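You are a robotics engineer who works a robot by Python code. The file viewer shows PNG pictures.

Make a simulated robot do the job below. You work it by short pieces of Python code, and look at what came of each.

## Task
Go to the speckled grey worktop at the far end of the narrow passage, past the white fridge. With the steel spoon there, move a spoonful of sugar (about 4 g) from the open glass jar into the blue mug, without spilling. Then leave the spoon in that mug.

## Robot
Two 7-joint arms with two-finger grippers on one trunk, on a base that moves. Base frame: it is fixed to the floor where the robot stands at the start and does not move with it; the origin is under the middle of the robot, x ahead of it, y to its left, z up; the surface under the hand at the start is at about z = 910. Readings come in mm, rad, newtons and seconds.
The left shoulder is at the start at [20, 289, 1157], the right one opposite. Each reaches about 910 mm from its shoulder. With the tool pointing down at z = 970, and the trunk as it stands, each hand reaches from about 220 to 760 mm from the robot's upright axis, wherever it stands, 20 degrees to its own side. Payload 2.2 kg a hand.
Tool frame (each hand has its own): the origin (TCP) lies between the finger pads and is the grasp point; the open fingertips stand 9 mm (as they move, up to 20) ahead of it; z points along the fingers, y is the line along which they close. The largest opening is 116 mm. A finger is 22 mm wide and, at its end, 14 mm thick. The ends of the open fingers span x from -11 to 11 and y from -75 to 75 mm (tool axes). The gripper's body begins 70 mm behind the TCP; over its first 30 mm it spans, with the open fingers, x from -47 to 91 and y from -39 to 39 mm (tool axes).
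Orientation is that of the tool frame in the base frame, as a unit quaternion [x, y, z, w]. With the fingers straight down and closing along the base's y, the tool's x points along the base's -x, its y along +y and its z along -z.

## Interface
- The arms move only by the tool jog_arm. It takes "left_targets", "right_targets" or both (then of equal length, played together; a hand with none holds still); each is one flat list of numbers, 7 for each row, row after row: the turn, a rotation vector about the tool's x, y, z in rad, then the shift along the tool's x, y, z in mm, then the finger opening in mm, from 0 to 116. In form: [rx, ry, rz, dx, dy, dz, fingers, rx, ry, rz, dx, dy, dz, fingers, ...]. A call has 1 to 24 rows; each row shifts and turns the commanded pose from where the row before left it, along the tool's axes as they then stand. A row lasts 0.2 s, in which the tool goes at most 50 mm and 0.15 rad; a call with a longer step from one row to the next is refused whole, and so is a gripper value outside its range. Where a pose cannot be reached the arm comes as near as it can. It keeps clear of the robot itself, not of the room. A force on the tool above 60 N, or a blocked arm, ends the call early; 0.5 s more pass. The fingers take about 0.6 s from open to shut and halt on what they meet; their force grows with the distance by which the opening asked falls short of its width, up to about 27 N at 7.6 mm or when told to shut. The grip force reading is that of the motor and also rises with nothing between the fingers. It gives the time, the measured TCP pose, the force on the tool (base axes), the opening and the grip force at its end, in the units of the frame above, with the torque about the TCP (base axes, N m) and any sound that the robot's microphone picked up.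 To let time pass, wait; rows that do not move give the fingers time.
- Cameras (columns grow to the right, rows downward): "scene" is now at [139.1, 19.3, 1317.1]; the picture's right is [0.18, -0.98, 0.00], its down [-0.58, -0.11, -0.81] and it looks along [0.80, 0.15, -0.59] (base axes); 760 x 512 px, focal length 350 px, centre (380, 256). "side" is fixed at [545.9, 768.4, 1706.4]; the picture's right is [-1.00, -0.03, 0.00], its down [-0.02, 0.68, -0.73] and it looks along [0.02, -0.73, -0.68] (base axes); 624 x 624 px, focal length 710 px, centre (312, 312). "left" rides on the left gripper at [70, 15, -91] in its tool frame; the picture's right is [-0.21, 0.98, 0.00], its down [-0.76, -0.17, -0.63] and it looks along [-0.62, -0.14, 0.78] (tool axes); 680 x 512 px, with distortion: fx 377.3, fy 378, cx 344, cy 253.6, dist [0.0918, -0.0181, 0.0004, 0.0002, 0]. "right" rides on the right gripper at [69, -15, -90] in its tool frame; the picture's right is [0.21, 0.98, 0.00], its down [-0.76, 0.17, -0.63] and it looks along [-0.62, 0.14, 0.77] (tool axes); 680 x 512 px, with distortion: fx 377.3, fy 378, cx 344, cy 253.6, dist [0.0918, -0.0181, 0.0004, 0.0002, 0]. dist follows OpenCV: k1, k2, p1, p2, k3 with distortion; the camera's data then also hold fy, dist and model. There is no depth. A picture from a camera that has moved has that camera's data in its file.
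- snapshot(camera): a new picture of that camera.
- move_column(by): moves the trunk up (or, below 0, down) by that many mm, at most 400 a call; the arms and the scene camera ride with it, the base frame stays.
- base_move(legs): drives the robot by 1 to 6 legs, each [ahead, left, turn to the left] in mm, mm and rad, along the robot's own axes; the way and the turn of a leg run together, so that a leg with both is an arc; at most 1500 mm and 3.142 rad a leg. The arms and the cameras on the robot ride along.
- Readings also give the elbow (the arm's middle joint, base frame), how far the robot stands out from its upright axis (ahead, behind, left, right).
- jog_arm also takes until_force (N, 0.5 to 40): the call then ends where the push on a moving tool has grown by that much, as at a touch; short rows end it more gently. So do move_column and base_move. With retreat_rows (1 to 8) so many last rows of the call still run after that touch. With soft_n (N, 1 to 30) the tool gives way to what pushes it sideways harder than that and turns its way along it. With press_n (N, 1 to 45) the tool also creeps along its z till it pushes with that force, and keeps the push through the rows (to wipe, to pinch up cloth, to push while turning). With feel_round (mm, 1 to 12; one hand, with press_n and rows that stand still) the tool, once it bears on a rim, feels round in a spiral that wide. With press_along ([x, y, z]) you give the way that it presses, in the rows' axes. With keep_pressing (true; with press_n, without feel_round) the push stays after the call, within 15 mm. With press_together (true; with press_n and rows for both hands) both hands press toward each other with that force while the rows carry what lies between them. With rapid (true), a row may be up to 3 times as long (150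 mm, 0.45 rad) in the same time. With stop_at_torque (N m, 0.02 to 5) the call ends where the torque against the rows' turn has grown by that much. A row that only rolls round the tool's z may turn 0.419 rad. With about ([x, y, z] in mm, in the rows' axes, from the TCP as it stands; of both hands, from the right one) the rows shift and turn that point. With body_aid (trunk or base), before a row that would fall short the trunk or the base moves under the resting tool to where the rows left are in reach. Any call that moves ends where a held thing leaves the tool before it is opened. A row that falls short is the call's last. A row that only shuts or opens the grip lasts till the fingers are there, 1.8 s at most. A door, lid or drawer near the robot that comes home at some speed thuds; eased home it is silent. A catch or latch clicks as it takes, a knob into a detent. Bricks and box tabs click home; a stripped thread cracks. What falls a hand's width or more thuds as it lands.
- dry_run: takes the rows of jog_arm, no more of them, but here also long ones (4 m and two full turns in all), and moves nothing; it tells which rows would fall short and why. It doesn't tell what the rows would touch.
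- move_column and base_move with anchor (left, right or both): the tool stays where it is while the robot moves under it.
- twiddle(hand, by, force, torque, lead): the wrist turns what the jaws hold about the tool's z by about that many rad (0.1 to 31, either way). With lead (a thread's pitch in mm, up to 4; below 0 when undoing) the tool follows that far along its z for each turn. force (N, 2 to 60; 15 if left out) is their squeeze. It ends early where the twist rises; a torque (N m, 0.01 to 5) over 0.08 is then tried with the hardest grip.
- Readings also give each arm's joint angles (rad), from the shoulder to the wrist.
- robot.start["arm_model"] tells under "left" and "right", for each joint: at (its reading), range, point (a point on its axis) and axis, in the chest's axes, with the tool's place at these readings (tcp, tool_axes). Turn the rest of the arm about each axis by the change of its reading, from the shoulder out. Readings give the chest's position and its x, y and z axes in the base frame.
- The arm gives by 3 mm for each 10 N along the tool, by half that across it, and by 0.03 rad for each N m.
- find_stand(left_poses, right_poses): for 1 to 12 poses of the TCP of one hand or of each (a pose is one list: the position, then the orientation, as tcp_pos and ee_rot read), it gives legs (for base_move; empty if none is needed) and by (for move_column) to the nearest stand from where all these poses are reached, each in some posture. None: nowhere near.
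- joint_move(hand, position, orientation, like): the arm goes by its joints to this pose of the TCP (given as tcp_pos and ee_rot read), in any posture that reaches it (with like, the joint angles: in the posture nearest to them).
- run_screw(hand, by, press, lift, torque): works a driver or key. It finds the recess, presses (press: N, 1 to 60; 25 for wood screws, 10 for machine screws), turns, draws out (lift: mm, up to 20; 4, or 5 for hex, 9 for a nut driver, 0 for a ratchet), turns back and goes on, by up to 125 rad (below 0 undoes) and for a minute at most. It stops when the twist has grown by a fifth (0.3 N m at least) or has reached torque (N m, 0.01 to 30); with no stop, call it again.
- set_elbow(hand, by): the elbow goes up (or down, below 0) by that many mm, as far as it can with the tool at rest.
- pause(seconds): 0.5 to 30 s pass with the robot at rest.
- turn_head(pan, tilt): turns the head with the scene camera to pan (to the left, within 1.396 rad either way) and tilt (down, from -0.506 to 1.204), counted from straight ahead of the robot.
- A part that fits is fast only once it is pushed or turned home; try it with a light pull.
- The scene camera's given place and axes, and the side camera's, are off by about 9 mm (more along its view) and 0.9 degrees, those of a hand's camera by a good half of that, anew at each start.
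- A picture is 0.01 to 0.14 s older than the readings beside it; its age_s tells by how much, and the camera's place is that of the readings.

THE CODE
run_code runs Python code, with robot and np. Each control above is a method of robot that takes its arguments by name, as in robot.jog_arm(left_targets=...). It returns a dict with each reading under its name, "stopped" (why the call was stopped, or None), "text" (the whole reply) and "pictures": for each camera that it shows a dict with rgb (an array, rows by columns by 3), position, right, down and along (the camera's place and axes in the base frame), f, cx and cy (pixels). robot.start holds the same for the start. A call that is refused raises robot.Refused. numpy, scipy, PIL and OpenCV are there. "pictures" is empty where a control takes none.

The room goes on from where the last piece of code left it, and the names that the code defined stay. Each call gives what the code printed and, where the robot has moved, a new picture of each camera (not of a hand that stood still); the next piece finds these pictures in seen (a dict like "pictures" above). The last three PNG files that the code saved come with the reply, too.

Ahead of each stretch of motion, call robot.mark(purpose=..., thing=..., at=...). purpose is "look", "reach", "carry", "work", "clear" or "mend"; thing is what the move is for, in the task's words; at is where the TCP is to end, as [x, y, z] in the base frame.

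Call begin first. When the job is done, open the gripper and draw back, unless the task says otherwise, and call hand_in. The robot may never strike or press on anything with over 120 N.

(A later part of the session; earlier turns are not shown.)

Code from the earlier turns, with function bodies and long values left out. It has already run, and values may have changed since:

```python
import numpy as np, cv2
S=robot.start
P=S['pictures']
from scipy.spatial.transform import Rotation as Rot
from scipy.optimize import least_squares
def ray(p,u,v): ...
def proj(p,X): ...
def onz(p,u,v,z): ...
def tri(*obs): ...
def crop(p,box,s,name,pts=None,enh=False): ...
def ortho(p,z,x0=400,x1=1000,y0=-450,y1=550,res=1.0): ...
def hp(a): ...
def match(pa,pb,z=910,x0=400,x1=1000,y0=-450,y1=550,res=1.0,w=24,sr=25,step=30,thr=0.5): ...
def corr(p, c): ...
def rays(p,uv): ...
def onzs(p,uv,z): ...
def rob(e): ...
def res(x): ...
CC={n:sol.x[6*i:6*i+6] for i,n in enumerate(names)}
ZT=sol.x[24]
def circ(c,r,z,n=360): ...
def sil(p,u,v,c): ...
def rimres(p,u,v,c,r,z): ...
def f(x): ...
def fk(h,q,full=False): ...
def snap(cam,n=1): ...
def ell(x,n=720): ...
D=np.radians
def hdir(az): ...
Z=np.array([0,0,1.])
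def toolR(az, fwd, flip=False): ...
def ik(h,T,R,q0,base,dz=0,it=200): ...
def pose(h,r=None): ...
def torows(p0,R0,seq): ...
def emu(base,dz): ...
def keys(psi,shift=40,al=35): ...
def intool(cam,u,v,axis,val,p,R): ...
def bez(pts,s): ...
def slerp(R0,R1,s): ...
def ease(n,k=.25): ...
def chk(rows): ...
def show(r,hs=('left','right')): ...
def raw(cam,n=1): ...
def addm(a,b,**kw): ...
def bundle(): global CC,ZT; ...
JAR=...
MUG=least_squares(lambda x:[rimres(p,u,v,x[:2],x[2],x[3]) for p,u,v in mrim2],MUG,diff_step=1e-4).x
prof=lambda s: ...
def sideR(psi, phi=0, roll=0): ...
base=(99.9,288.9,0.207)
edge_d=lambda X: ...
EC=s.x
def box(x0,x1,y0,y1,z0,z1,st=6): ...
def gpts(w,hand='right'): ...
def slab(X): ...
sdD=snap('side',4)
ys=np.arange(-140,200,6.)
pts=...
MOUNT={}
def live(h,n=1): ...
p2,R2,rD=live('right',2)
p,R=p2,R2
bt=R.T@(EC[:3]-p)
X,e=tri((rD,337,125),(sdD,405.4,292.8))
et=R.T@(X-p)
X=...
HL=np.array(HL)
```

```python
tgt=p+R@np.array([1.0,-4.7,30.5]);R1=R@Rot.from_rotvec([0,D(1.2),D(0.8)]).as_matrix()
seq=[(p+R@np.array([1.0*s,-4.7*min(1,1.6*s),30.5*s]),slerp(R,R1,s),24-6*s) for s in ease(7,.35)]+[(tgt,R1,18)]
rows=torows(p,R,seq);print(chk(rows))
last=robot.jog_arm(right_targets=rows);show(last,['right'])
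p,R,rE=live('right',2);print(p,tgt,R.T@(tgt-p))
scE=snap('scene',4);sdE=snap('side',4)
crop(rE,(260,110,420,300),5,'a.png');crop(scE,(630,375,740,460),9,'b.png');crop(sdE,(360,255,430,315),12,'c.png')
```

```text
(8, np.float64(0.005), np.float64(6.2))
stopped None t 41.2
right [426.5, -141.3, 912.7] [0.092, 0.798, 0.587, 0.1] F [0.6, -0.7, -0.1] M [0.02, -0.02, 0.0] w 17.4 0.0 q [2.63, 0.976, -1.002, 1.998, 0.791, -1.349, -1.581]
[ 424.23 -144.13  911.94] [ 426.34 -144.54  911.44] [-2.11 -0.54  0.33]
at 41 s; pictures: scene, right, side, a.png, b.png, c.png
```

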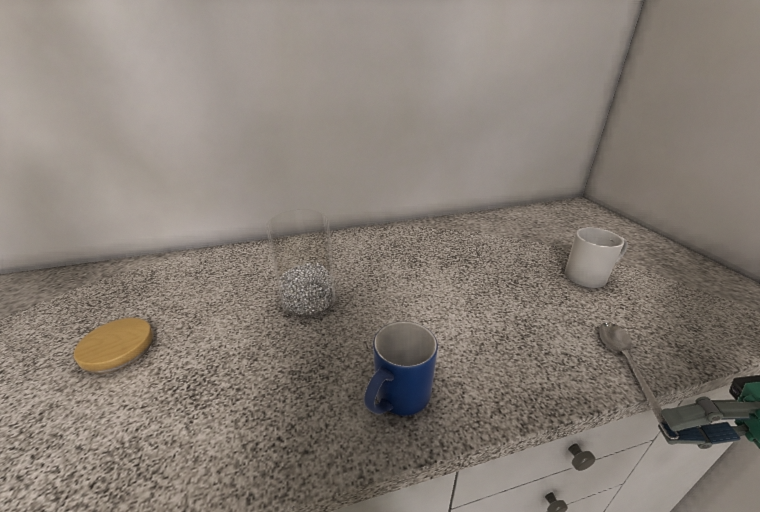

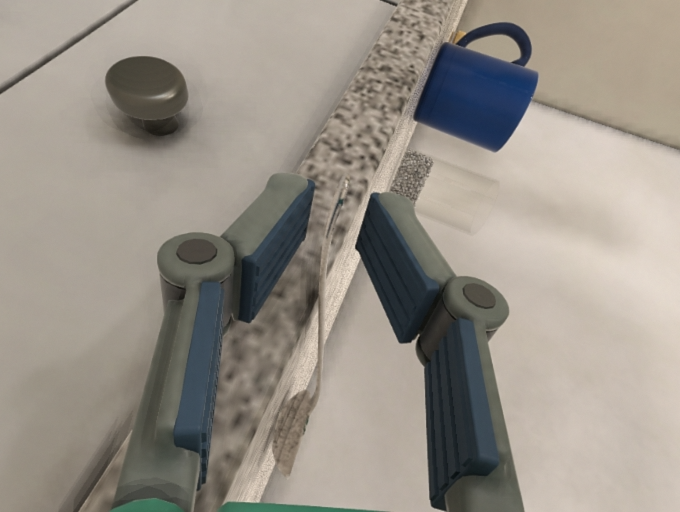

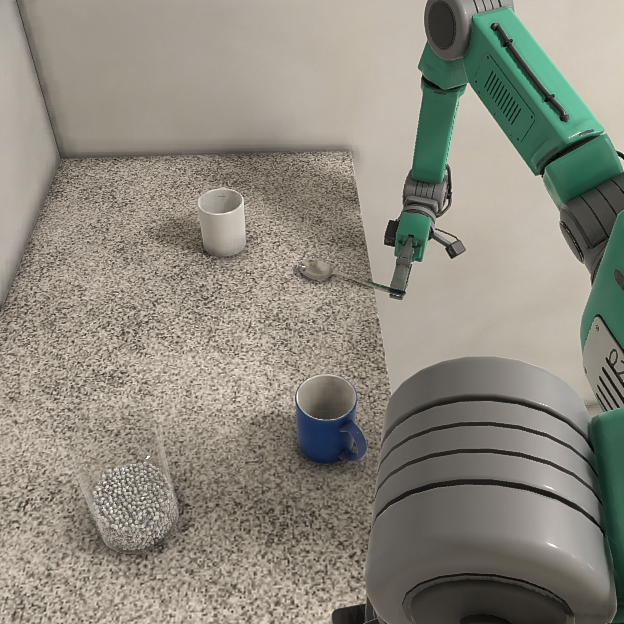

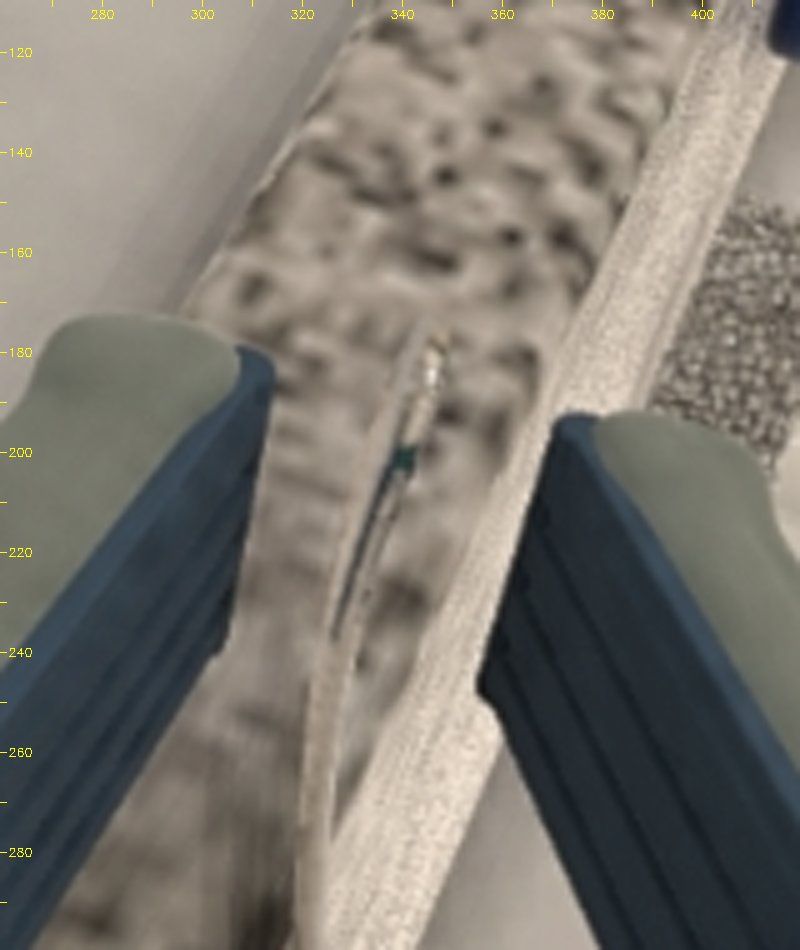

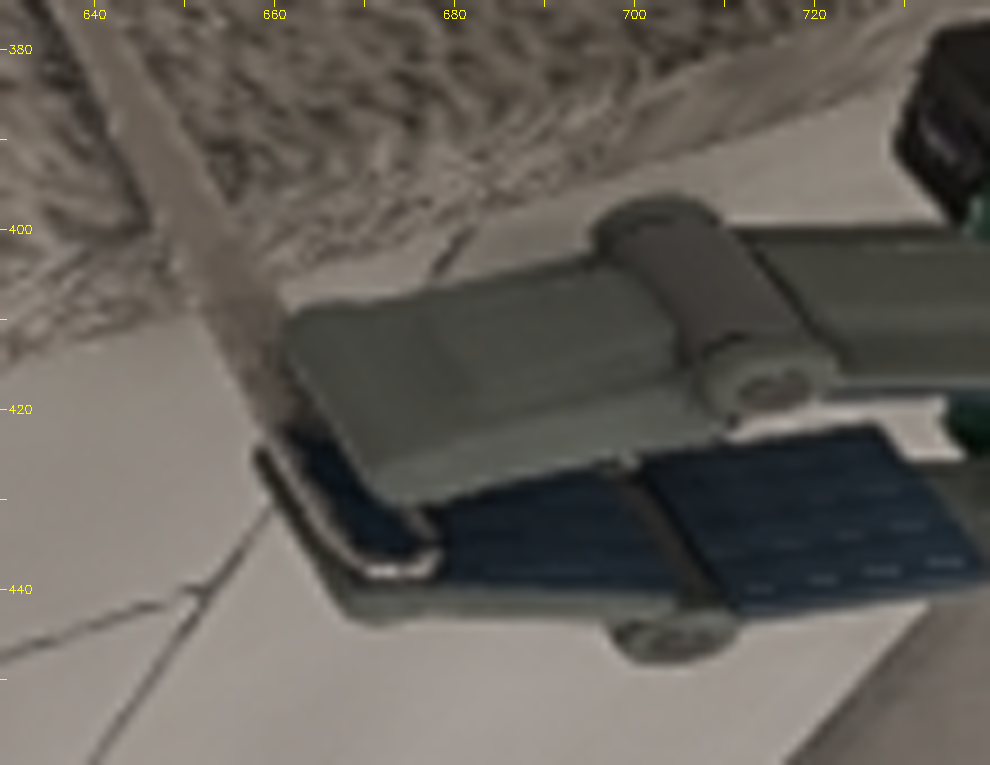

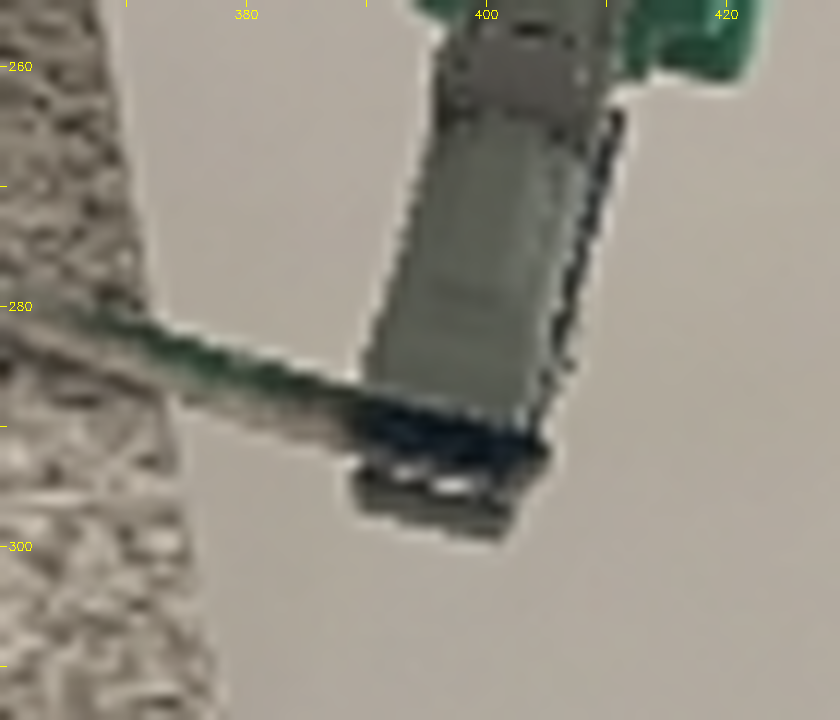

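```python
X,e=tri((rE,346.5,175.5),(sdE,405.3,292.6));print('end hand+side',R.T@(X-p),e)
X,e=tri((rE,346.5,175.5),(scE,675.3,437.6));print('end hand+scene',R.T@(X-p),e)
X,e=tri((rE,346.5,175.5),(rD,337,125));print('end hand+hand',R.T@(X-p),e)
print('pads',intool(rE,314,183.5,0,10.5,p,R),intool(rE,370.5,194,0,10.5,p,R),intool(rE,305,239,0,-10.5,p,R),intool(rE,355,247,0,-10.5,p,R))
print('side: upper tip edge',intool(sdE,397,288,1,10,p,R),'handle mid',intool(sdE,397,291.9,1,-.5,p,R))
print('scene: upper tip',intool(scE,661,410,1,18,p,R),intool(scE,672,430,1,12,p,R),'lower pad corner',intool(scE,672,440,1,-8.7,p,R),'handle edges',intool(scE,656.5,420,1,-.5,p,R),intool(scE,661,410,1,-.5,p,R))
```

```text
end hand+side [13.7   1.76 16.06] [0.6, 0.6]
end hand+scene [12.92  2.19 17.16] [0.9, 0.9]
end hand+hand [12.44  1.95 19.74] [0.0, 0.0]
pads [10.5  -7.65 14.51] [10.5   9.94 14.71] [-10.5   -7.16  14.15] [-10.5   10.09  14.4 ]
side: upper tip edge [-1.64 10.   15.63] handle mid [-0.7  -0.5  16.67]
scene: upper tip [-15.21  18.    19.54] [ 7.59 12.   18.92] lower pad corner [ 9.26 -8.7  17.29] handle edges [-13.01  -0.5   23.83] [-25.52  -0.5   12.12]
at 41 s; pictures: none, as the robot has not moved
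```

```python
rows=[0,0,0,-1.5,0,1.6,18, 0,0,0,-1.5,0,1.4,14, 0,0,0,0,0,0,9, 0,0,0,0,0,0,4, 0,0,0,0,0,0,0, 0,0,0,0,0,0,0]
last=robot.jog_arm(right_targets=rows);show(last,['right'])
p,R,rF=live('right',2);print(p)
scF=snap('scene',4);sdF=snap('side',4)
crop(rF,(250,140,400,490),3,'a.png');crop(scF,(630,375,740,460),9,'b.png');crop(sdF,(290,245,430,315),7,'c.png')
```

```text
stopped None t 44.2
right [430.0, -139.8, 911.8] [0.093, 0.8, 0.585, 0.099] F [-0.1, 0.4, 0.4] M [0.0, 0.07, -0.03] w 2.1 25.6 q [2.63, 0.972, -0.99, 2.002, 0.794, -1.335, -1.574]
[ 429.4  -140.63  909.43]
at 44 s; pictures: scene, right, side, a.png, b.png, c.png
```

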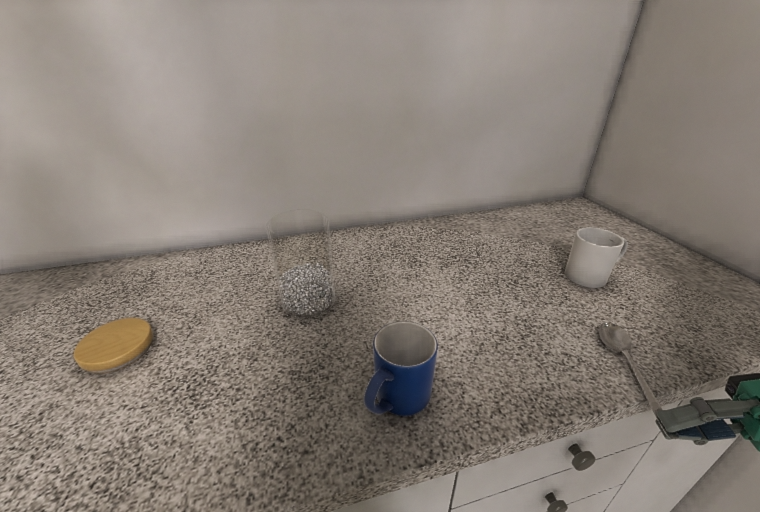

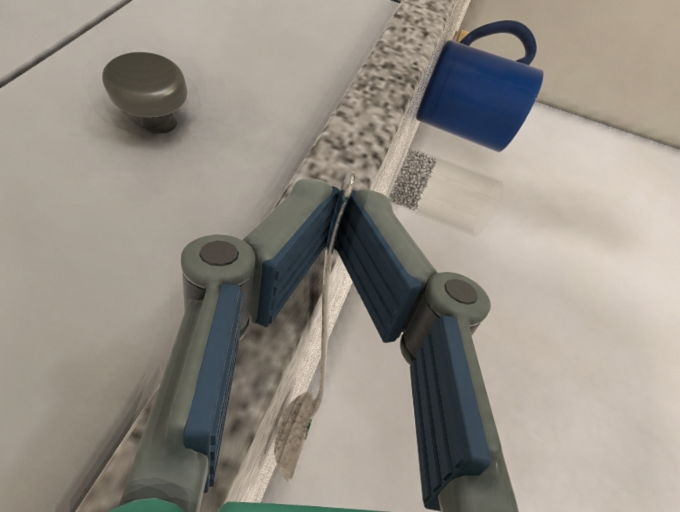

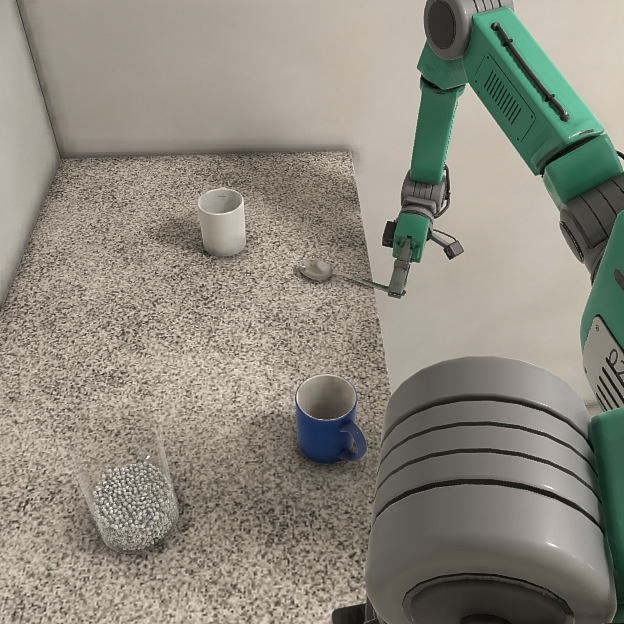

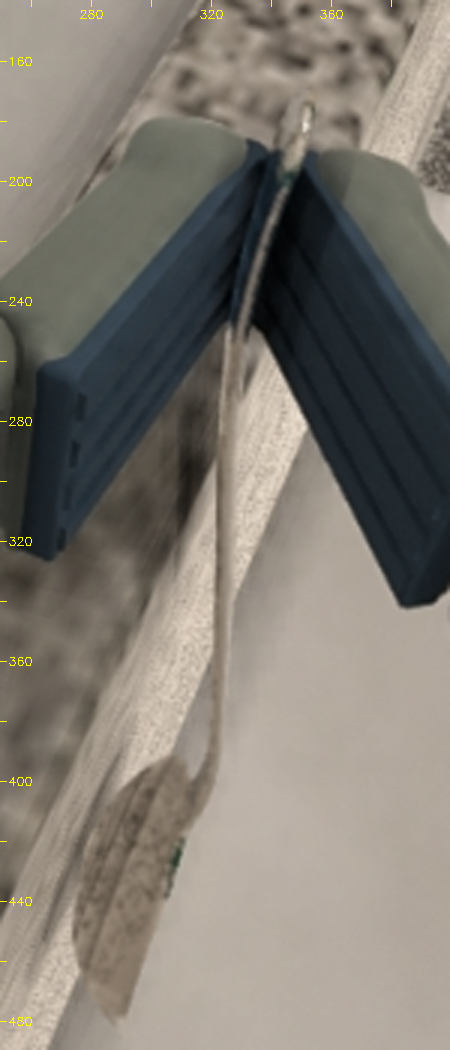

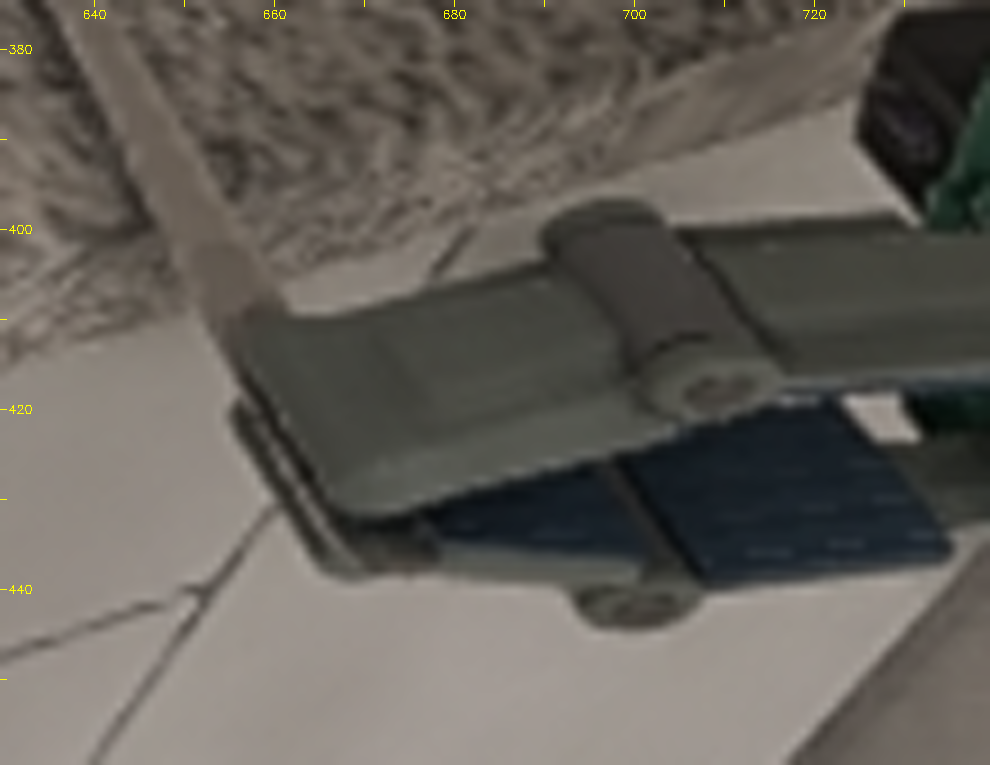

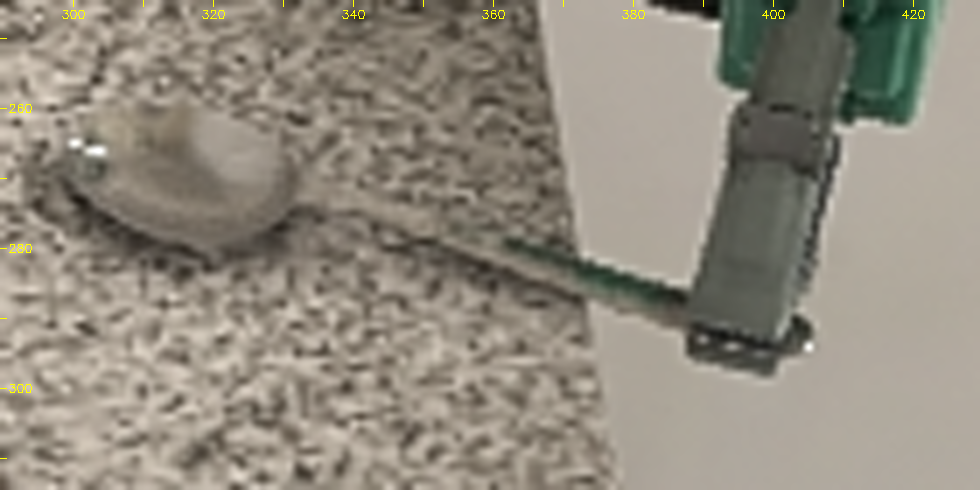

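```python
p,R=pose('right')
BC=R.T@(EC[:3]-p);print('bowl',BC)
TIP=BC+[-29.5,-0.5,0]
psi=25;sh=hdir(psi)
R1=sideR(psi,22);tipw=np.r_[JAR[:2],1150]-150*sh;p1=tipw-R1@TIP;print(p1)
seq=[]
for s in ease(24,.35):
    seq.append((bez([p,p+[0,0,130],p+[70,60,260],p1],s),slerp(R,R1,max(0,(s-.1)/.9)),0))
rows=torows(p,R,seq);print(chk(rows))
for q,r_,w in seq[::2]: print(q.round(),(q+r_@TIP).round(),round(slab(gpts(2)@r_.T+q)))
d=robot.dry_run(right_targets=rows);print(d['text'])
if 'every row' in d['text']:
    robot.mark(purpose="carry",thing="steel spoon, to the glass jar",at=[float(x) for x in p1])
    last=robot.jog_arm(right_targets=rows);show(last)
```

```text
bowl [-141.35    8.43   10.36]
[ 496.54  167.27 1206.65]
(24, np.float64(0.054), np.float64(31.6))
[ 430. -140.  915.] [ 598. -173.  928.] 21
[ 430. -139.  931.] [ 598. -173.  944.] 21
[ 433. -137.  957.] [ 601. -169.  968.] 31
[ 438. -131.  993.] [ 608. -151.  995.] 61
[ 447. -116. 1036.] [ 618. -123. 1028.] 98
[ 459.  -94. 1076.] [ 629.  -85. 1058.] 135
[ 470.  -62. 1113.] [ 638.  -39. 1085.] 171
[ 481.  -19. 1146.] [ 645.   19. 1109.] 199
[ 490.   35. 1173.] [ 647.   87. 1128.] 216
[ 495.   89. 1191.] [ 646.  153. 1141.] 225
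[ 497.  133. 1201.] [ 642.  204. 1147.] 228
[ 497.  160. 1206.] [ 639.  237. 1149.] 229
every row is in reach
stopped None t 50.0
left [492.5, 644.3, 1290.9] [-0.105, 0.994, 0.0, -0.001] F [0.3, -1.0, 1.1] M [0.01, 0.0, -0.01] w 114.2 0.1 q [2.896, 0.26, 0.382, 1.503, -0.328, -1.501, 0.349]
right [495.1, 167.2, 1206.7] [-0.02, 0.708, 0.647, -0.281] F [0.3, 1.1, -0.4] M [-0.03, 0.04, 0.01] w 2.1 25.1 q [2.735, 0.264, -0.176, 2.093, 1.065, -1.714, -0.593]
at 50 s; pictures: scene, right, side
```

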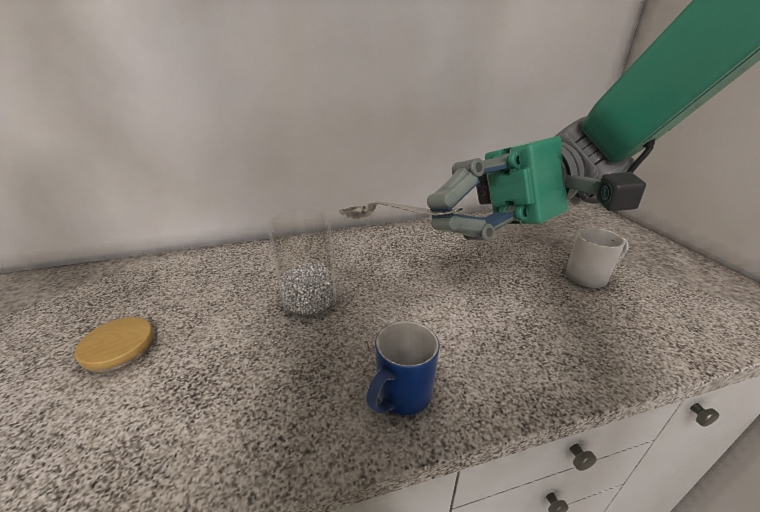

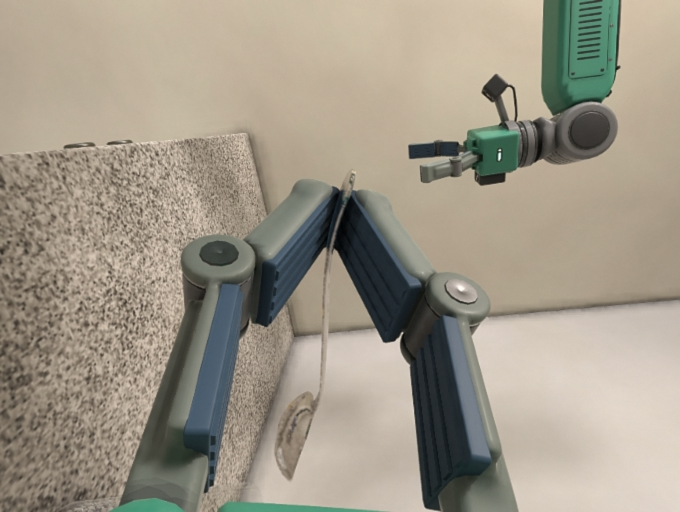

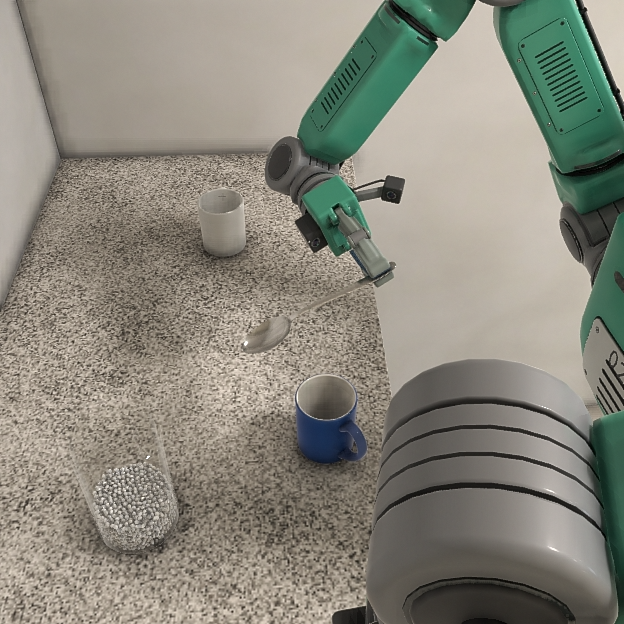

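```python
p,R,rG=live('right',3);print(p,last['right_tcp_pos'])
scG=snap('scene',4);sdG=snap('side',4)
crop(rG,(260,375,340,490),8,'a.png');crop(scG,(330,190,400,230),14,'b.png');crop(sdG,(230,300,310,362),12,'c.png')
```

```text
[ 494.24  165.63 1204.27] [495.1, 167.2, 1206.7]
at 50 s; pictures: a.png, b.png, c.png
```

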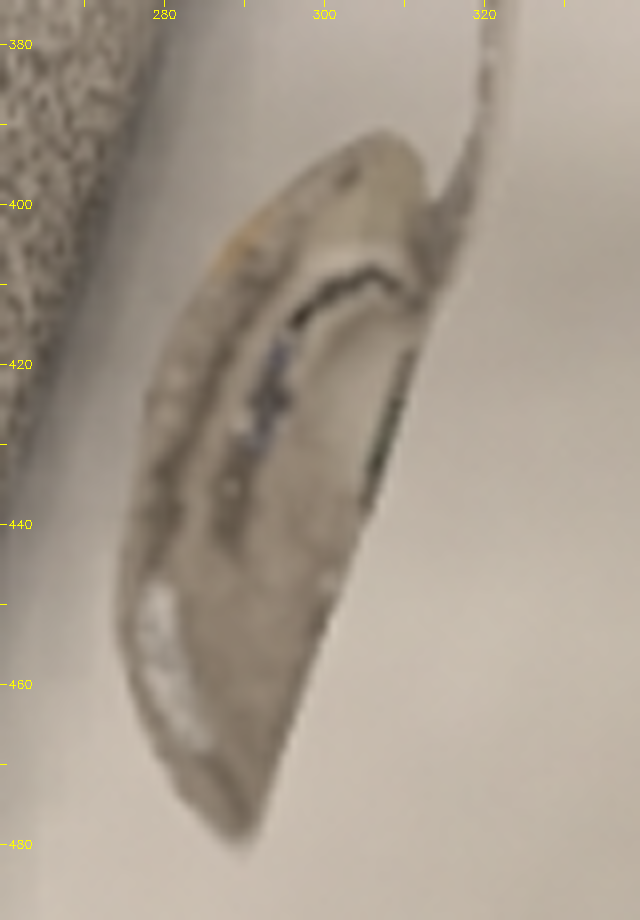

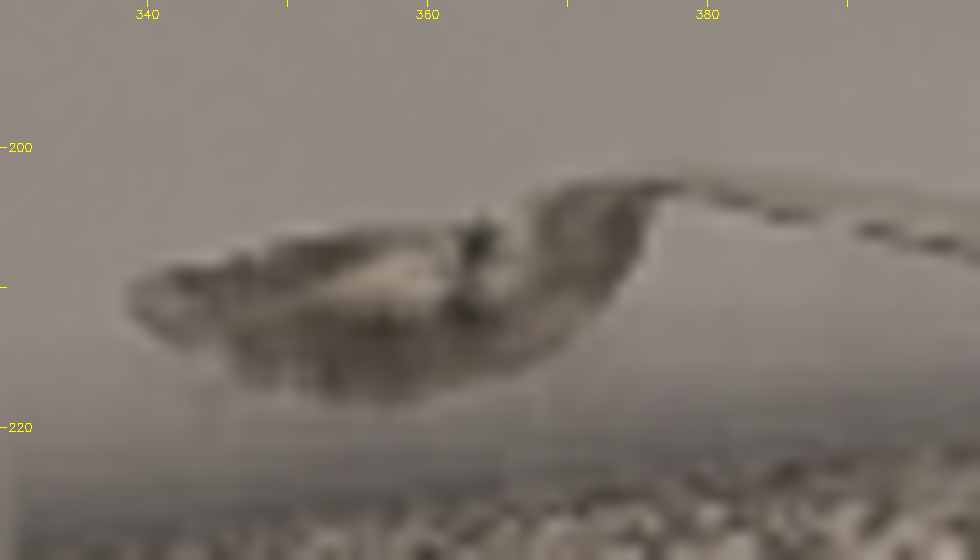

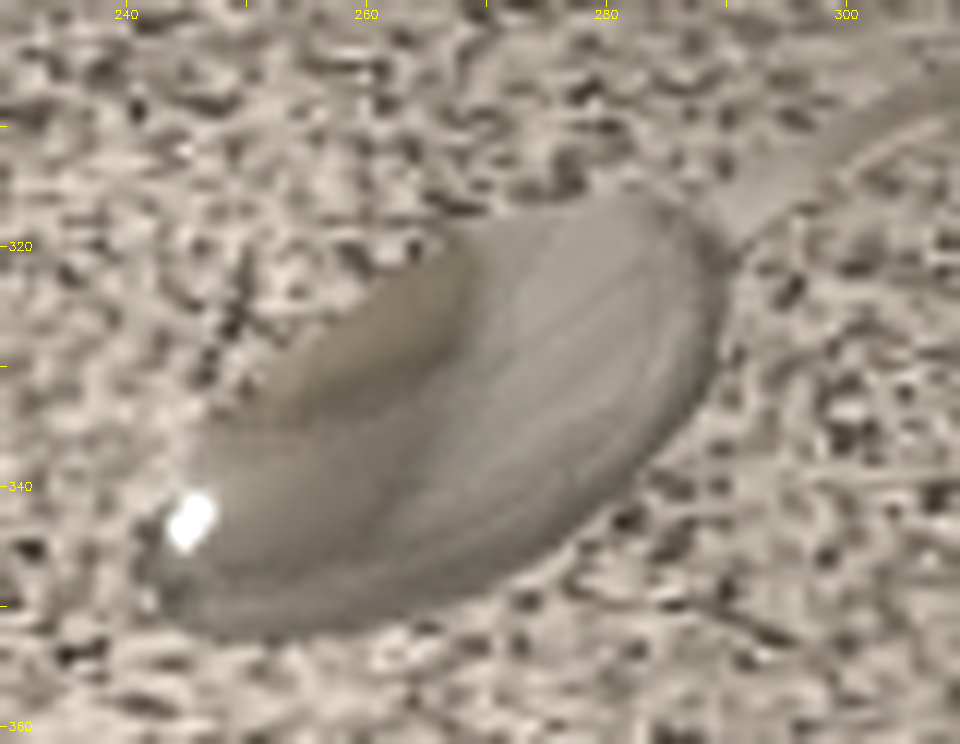

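```python
print(R.T@(pose('right')[0]-p))
bw=[(rG,*q) for q in[(307,391),(312,397),(313,413),(308,431),(301,450),(295,467),(290,480.5)]]
bw+=[(sdG,*q) for q in[(241,346),(244,351.5),(252,353),(262,351.5),(273,346.5),(283,338),(289,328),(289,320),(282,315.5),(268,319),(257,326),(246,335)]]
bw+=[(scG,*q) for q in[(338.5,211),(345,208),(355,205.8),(370,202.7),(376.3,203)]]
def ellT(x,n=720):
    Rr=Rot.from_euler('xyz',x[3:6]).as_matrix();t=np.linspace(0,2*np.pi,n)
    return x[:3]+np.c_[x[6]*np.cos(t),0*t,x[7]*np.sin(t)]@Rr.T
s=least_squares(lambda x:[np.min(np.linalg.norm(proj(c,ellT(x)@R.T+p)-[u,v],axis=1)) for c,u,v in bw]+[(x[6]-29.5),(x[7]-19.3),x[4]/.03],[-141,6,12,0.01,0.01,0.01,29.5,19.3],x_scale=[1,1,1,.03,.03,.03,1,1])
print(s.x,np.degrees(s.x[3:6]),np.abs(s.fun).mean(),s.fun);ET=s.x
print('tip',tri((sdG,241.5,348),(rG,291,478)),'neck',tri((sdG,289,319),(rG,313.5,411)))
print(R.T@(tri((sdG,241.5,348),(rG,291,478))[0]-p),R.T@(tri((sdG,289,319),(rG,313.5,411))[0]-p))
# left arm
pl,Rl=pose('left');ql=np.array(last['left_joint angles'])
RL0=toolR(psi-90,80,True);G0=np.r_[JAR[:2],ZT+88];TL=G0+5*RL0[:,2];preL=TL-105*RL0[:,2]
for q0 in(ql,[1.5,.3,1.4,1.2,0,1.,1.5],[2.3,.3,.5,1.2,1,1.,1.5],[2.3,.3,.5,1.2,-1.3,-1.,0]):
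    q,e,pts=ik('left',preL,RL0,q0,base);q2,e2,pts2=ik('left',TL,RL0,q,base);print(q,round(e,1),pts[3].round(),pts[5].round(),q2,round(e2,1))
```

```text
[-0.43  2.8   1.05]
[-140.05   11.21   11.91   -0.06   -0.02    0.02   30.05   19.91] [-3.39 -0.91  1.13] 0.983129954961489 [ 1.97  0.37  2.61  0.92  1.76  3.06  0.76  0.39  0.37  0.77  0.07  0.48  0.2   0.52  0.45  0.85  0.3   0.48  0.44  0.39  1.66  1.85  2.53  1.66  0.55  0.61
 -0.53]
tip (array([ 639.3 ,  237.97, 1149.47]), [2.7, 2.7]) neck (array([ 587.07,  219.69, 1174.89]), [0.9, 0.9])
[-170.81    9.17    4.34] [-110.23   12.4     9.79]
[ 1.76  0.32  0.92  1.3   0.86 -0.58  0.9 ] 0.0 [ 385.  734. 1205.] [ 646.  583. 1054.] [ 1.6   0.08  1.07  0.98  0.66 -0.53  1.09] 0.0
[ 1.56  0.41  1.28  1.3   0.26 -0.46  1.28] 0.0 [ 374.  760. 1147.] [ 646.  583. 1054.] [ 1.54  0.11  1.22  0.98  0.4  -0.49  1.23] 0.0
[ 1.52  0.42  1.35  1.3   0.12 -0.45  1.37] 0.0 [ 372.  762. 1134.] [ 646.  583. 1054.] [ 1.52  0.11  1.25  0.98  0.34 -0.49  1.26] 0.0
[ 1.05 -0.4   1.39  0.03  0.04 -2.01  1.55] 270.6 [367. 464. 992.] [663. 410. 838.] [ 1.25 -0.4   1.37  0.03  0.06 -2.01  1.51] 197.1
at 50 s; pictures: none, as the robot has not moved
```

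```python
print('turn',np.linalg.norm(Rot.from_matrix(Rl.T@RL0).as_rotvec()))
seqL=[(bez([pl,pl+[100,-60,-70],preL-40*RL0[:,2]+40*Z,preL],s),slerp(Rl,RL0,s),116) for s in ease(22,.2)]
rowsL=torows(pl,Rl,seqL);print(chk(rowsL))
q=ql
for T,RR,_ in seqL[::3]:
    q,e,pts=ik('left',T,RR,q,base,it=40);X=gpts(114,'left')@RR.T+T
    print(T.round(),q,round(e,1),pts[3].round(),pts[5].round(),'slab',round(slab(X)),'jar',round(np.linalg.norm(X[:,:2]-JAR[:2],axis=1).min()-49))
print(robot.dry_run(left_targets=rowsL)['text'])
pr,Rr=pose('right')
ax=hdir(psi-90);Rt=Rot.from_rotvec(ax*D(35)).as_matrix();G1=G0+25*Z-30*sh
print('axis',Rt@Z)
TL1=G1+5*Rt@RL0[:,2]
KL=[seqL[7],seqL[14],seqL[-1],(TL,RL0,116),(TL1,Rt@RL0,0)]+[(TL1,Rt@RL0,0)]*4+[(TL,RL0,0),(preL,RL0,116)]
rim=G1+76*(Rt@Z)
KR=[(pr,Rr,0)]*5+[(rim-60*sh+10*Z-14*hdir(psi+90),sideR(psi,42),0),(rim-70*sh-15*Z-14*hdir(psi+90),sideR(psi,22),0),(rim-30*sh+30*Z-14*hdir(psi+90),sideR(psi,52),0)]+[(rim-220*sh+40*Z,sideR(psi,0),0)]*3
print(robot.dry_run(left_targets=torows(pl,Rl,KL),right_targets=torows(pr,Rr,KR))['text'])
```

```text
turn 2.1459029600525827
(22, np.float64(0.116), np.float64(28.7))
[ 496.  642. 1288.] [ 2.81  0.38  0.54  1.48 -0.46 -1.56  0.49] 0.0 [ 169.  717. 1475.] [ 498.  646. 1496.] slab 366 jar 313
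[ 529.  619. 1262.] [ 2.64  0.41  0.66  1.38 -0.42 -1.58  0.68] 0.0 [ 217.  735. 1445.] [ 544.  655. 1466.] slab 329 jar 269
[ 580.  576. 1215.] [ 2.42  0.39  0.74  1.26 -0.27 -1.49  0.89] 0.0 [ 274.  740. 1402.] [ 603.  662. 1403.] slab 270 jar 205
[ 629.  528. 1163.] [ 2.23  0.37  0.81  1.2  -0.13 -1.33  1.07] 0.0 [ 319.  742. 1353.] [ 645.  659. 1324.] slab 212 jar 143
[ 672.  480. 1111.] [ 2.05  0.36  0.88  1.17  0.02 -1.12  1.19] 0.0 [ 352.  741. 1300.] [ 669.  645. 1237.] slab 161 jar 96
[ 706.  438. 1065.] [ 1.88  0.35  0.96  1.19  0.18 -0.87  1.24] 0.0 [ 372.  742. 1246.] [ 673.  623. 1152.] slab 121 jar 72
[ 728.  407. 1029.] [ 1.71  0.37  1.09  1.25  0.36 -0.61  1.21] 0.0 [ 379.  749. 1191.] [ 659.  596. 1080.] slab 92 jar 60
[ 733.  398. 1018.] [ 1.62  0.39  1.17  1.3   0.45 -0.48  1.15] 0.0 [ 378.  755. 1164.] [ 646.  583. 1054.] slab 75 jar 59
every row is in reach
axis [-0.52 -0.24  0.82]
every row is in reach
at 50 s; pictures: scene, side
```

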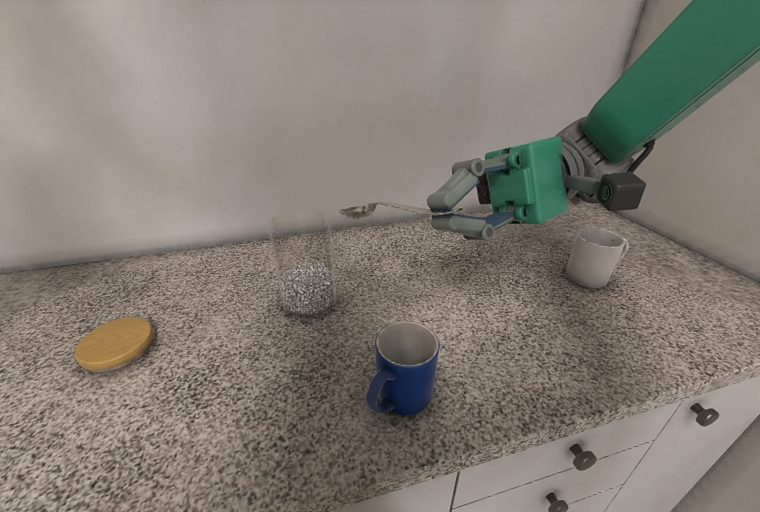

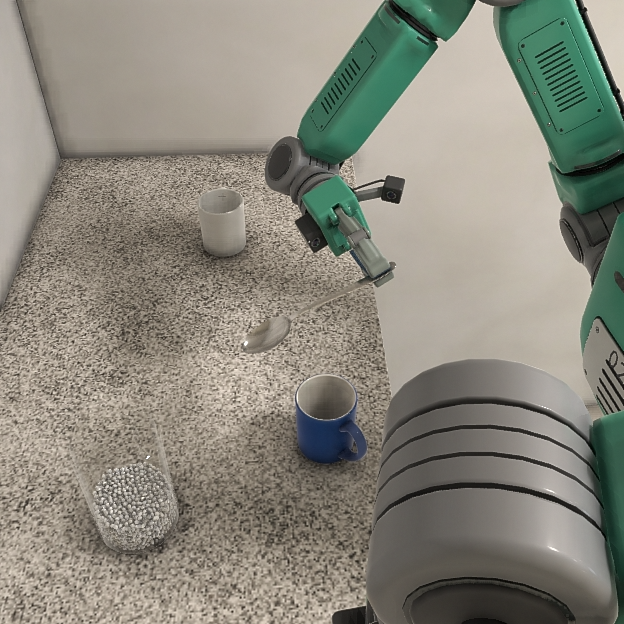

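```python
preL=TL-88*RL0[:,2]
seqL=[(bez([pl,pl+[100,-60,-70],preL-55*RL0[:,2]+35*Z,preL],s),slerp(Rl,RL0,min(1,1.04*s)),116) for s in ease(22,.2)]
rowsL=torows(pl,Rl,seqL);print(chk(rowsL))
robot.mark(purpose="reach",thing="open glass jar, to tilt it for the spoon",at=[float(x) for x in TL])
last=robot.jog_arm(left_targets=rowsL);show(last);print(last['left_elbow'],preL)
pl,Rl,lA=live('left',3);print(pl)
pts=np.vstack([circ(JAR,JAR[2],JAR[3],120),circ(JAR,JAR[2],ZT,120),circ(JAR,45,ZT+51,120)])
crop(lA,(130,0,560,512),2,'a.png',proj(lA,pts))
```

```text
(22, np.float64(0.121), np.float64(29.3))
stopped None t 55.4
left [738.9, 382.8, 1016.4] [0.646, -0.413, 0.543, 0.344] F [0.2, -0.7, -0.2] M [-0.01, 0.0, 0.02] w 114.2 0.0 q [1.796, 0.248, 0.852, 1.283, 0.995, -0.606, 0.834]
right [494.9, 166.2, 1206.5] [-0.021, 0.708, 0.648, -0.28] F [0.4, 0.4, 0.2] M [-0.01, 0.05, -0.04] w 2.1 25.1 q [2.738, 0.264, -0.178, 2.098, 1.065, -1.714, -0.595]
[389.5, 713.0, 1217.2] [ 739.83  382.34 1014.78]
[ 740.08  382.12 1016.9 ]
at 55 s; pictures: scene, left, side, a.png
```

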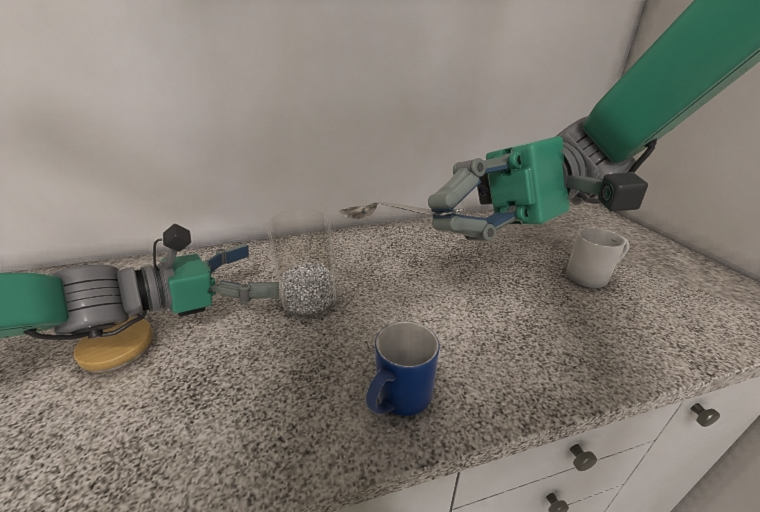

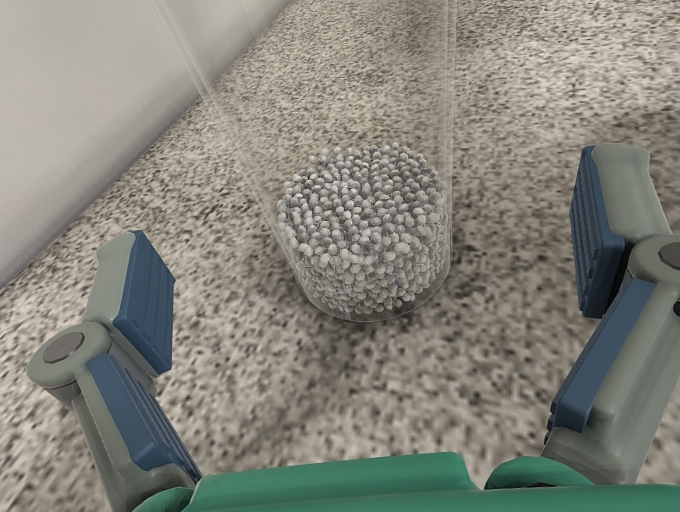

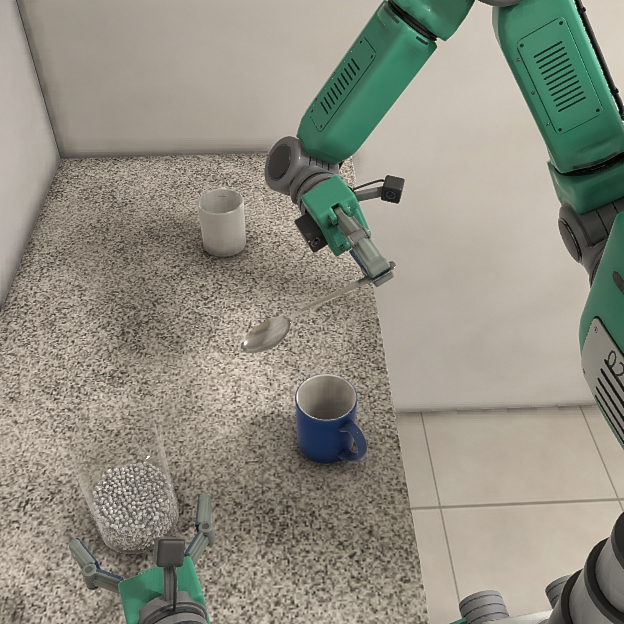

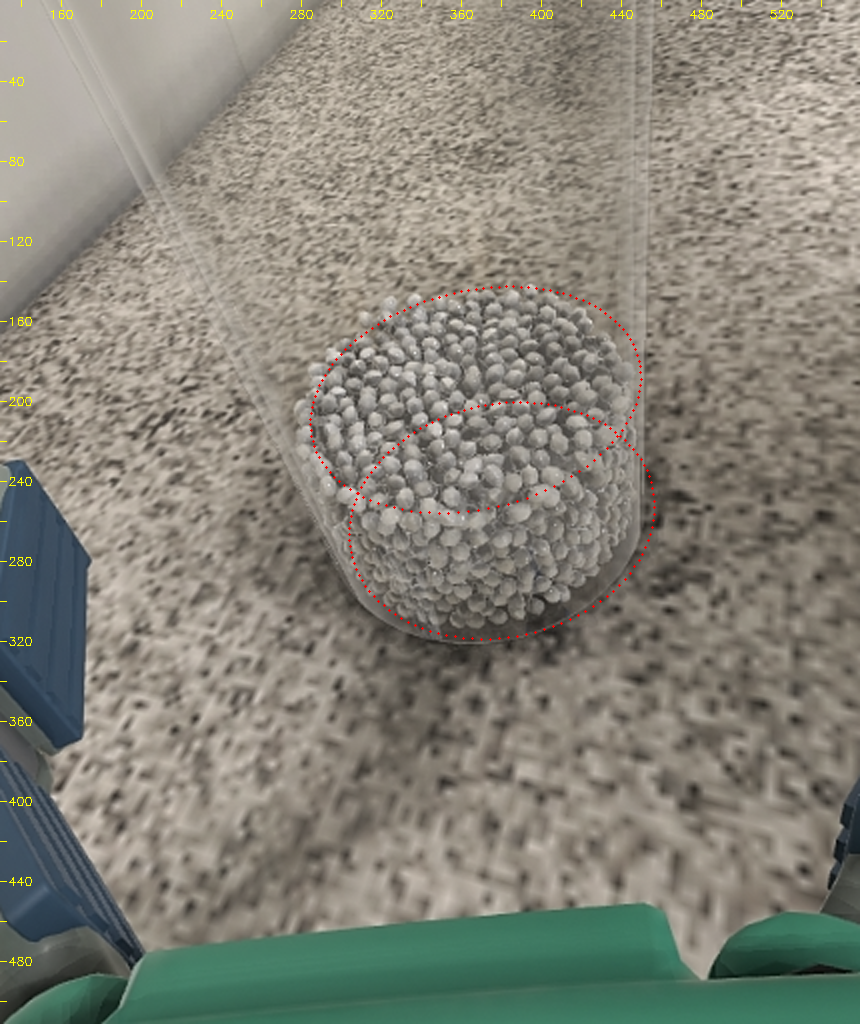

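```python
crop(lA,(265,135,465,330),5,'a.png')
crop(lA,(320,215,400,275),12,'b.png')
sl=[(lA,152,4),(lA,200,92),(lA,262,212),(lA,305,296),(lA,456,10),(lA,454,140),(lA,451,260)]
bot=[(lA,366,321.5),(lA,400,317),(lA,330,314),(lA,432,297)]
s=least_squares(lambda x:[sil(c,u,v,x[:2])-x[2] for c,u,v in sl]+[rimres(c,u,v,x[:2],x[2],ZT)*.6 for c,u,v in bot]+[(x[2]-49)*2],JAR[:3],diff_step=1e-4);print(s.x,s.fun)
JL=s.x
c_=np.r_[JL[:2],ZT+88];print('jar in tool',Rl.T@(c_-pl))
print('pads',intool(lA,140,230,0,10.5,pl,Rl),intool(lA,586,146,0,10.5,pl,Rl),intool(lA,175,279,0,-10.5,pl,Rl),intool(lA,570,215,0,-10.5,pl,Rl))
print('pad bases',intool(lA,126,321,0,10.5,pl,Rl),intool(lA,611,252,0,10.5,pl,Rl))
```

```text
[777.4  311.02  49.39] [ 0.73  0.23  0.34  0.3   0.33  0.71 -0.25  0.67  0.37  0.75  0.16  0.78]
jar in tool [-2.41 -3.79 81.86]
pads [ 10.5  -64.51   4.75] [10.5  64.67  5.42] [-10.5  -63.99   4.64] [-10.5   63.73   4.43]
pad bases [ 10.5  -49.85 -34.46] [ 10.5   50.6  -35.43]
at 55 s; pictures: a.png, b.png
```

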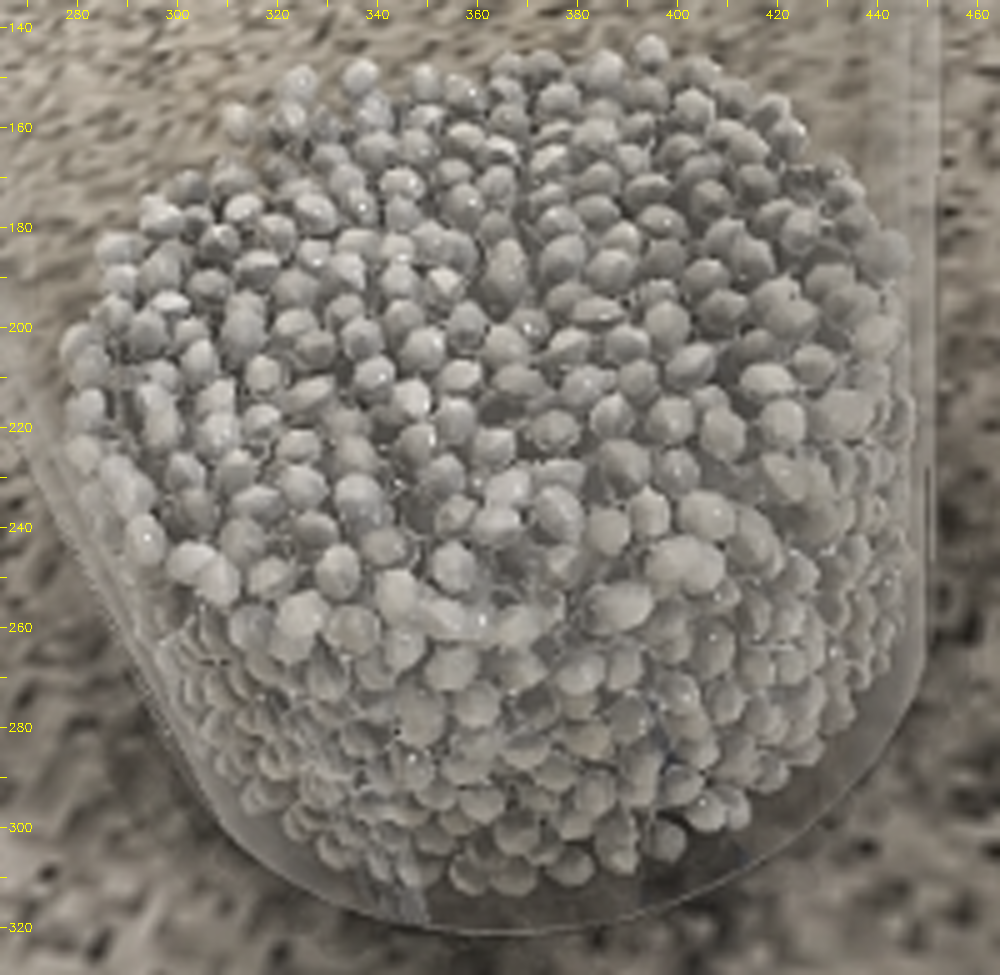

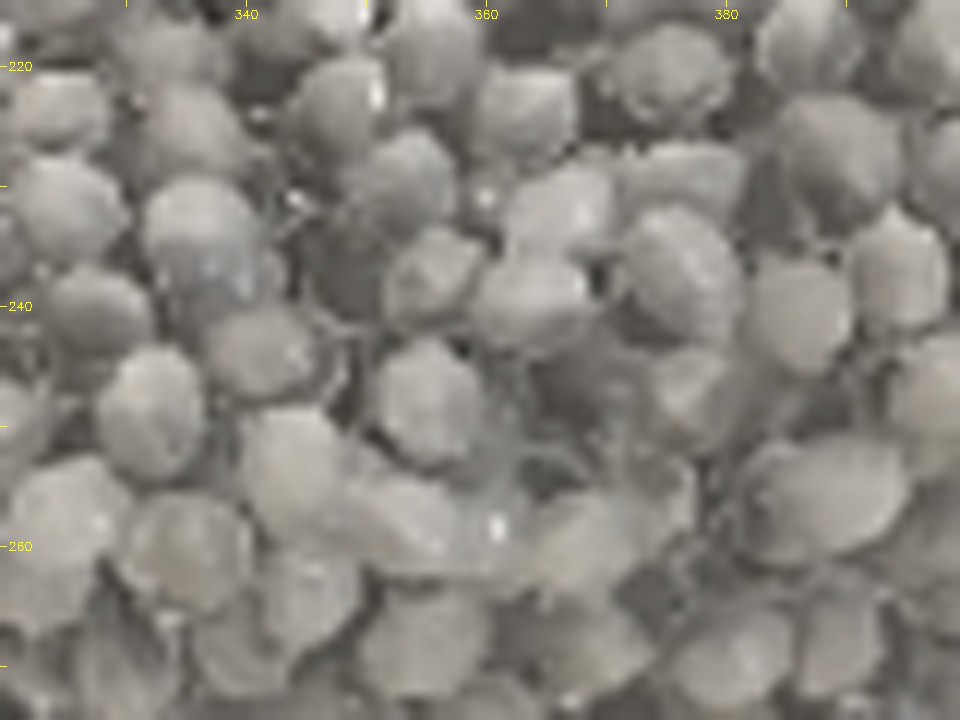

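```python
pl,Rl=pose('left')
tg=pl+Rl@np.array([0,-3.0,86.5])
seq=[(pl+Rl@np.array([0,-3.0*min(1,2*s),86.5*s]),Rl,116) for s in ease(9,.35)]+[(tg,Rl,108),(tg,Rl,100),(tg,Rl,92),(tg,Rl,80),(tg,Rl,70)]
last=robot.jog_arm(left_targets=torows(pl,Rl,seq));show(last,['left'])
pl,Rl,lB=live('left',2);print(pl)
```

```text
stopped None t 59.0
left [777.9, 306.3, 1001.4] [0.645, -0.412, 0.542, 0.347] F [0.2, 1.0, -0.3] M [-0.03, 0.05, -0.04] w 100.0 25.9 q [1.705, 0.017, 0.853, 0.997, 0.993, -0.618, 0.941]
[ 778.49  305.49 1002.03]
at 59 s; pictures: scene, left, side
```

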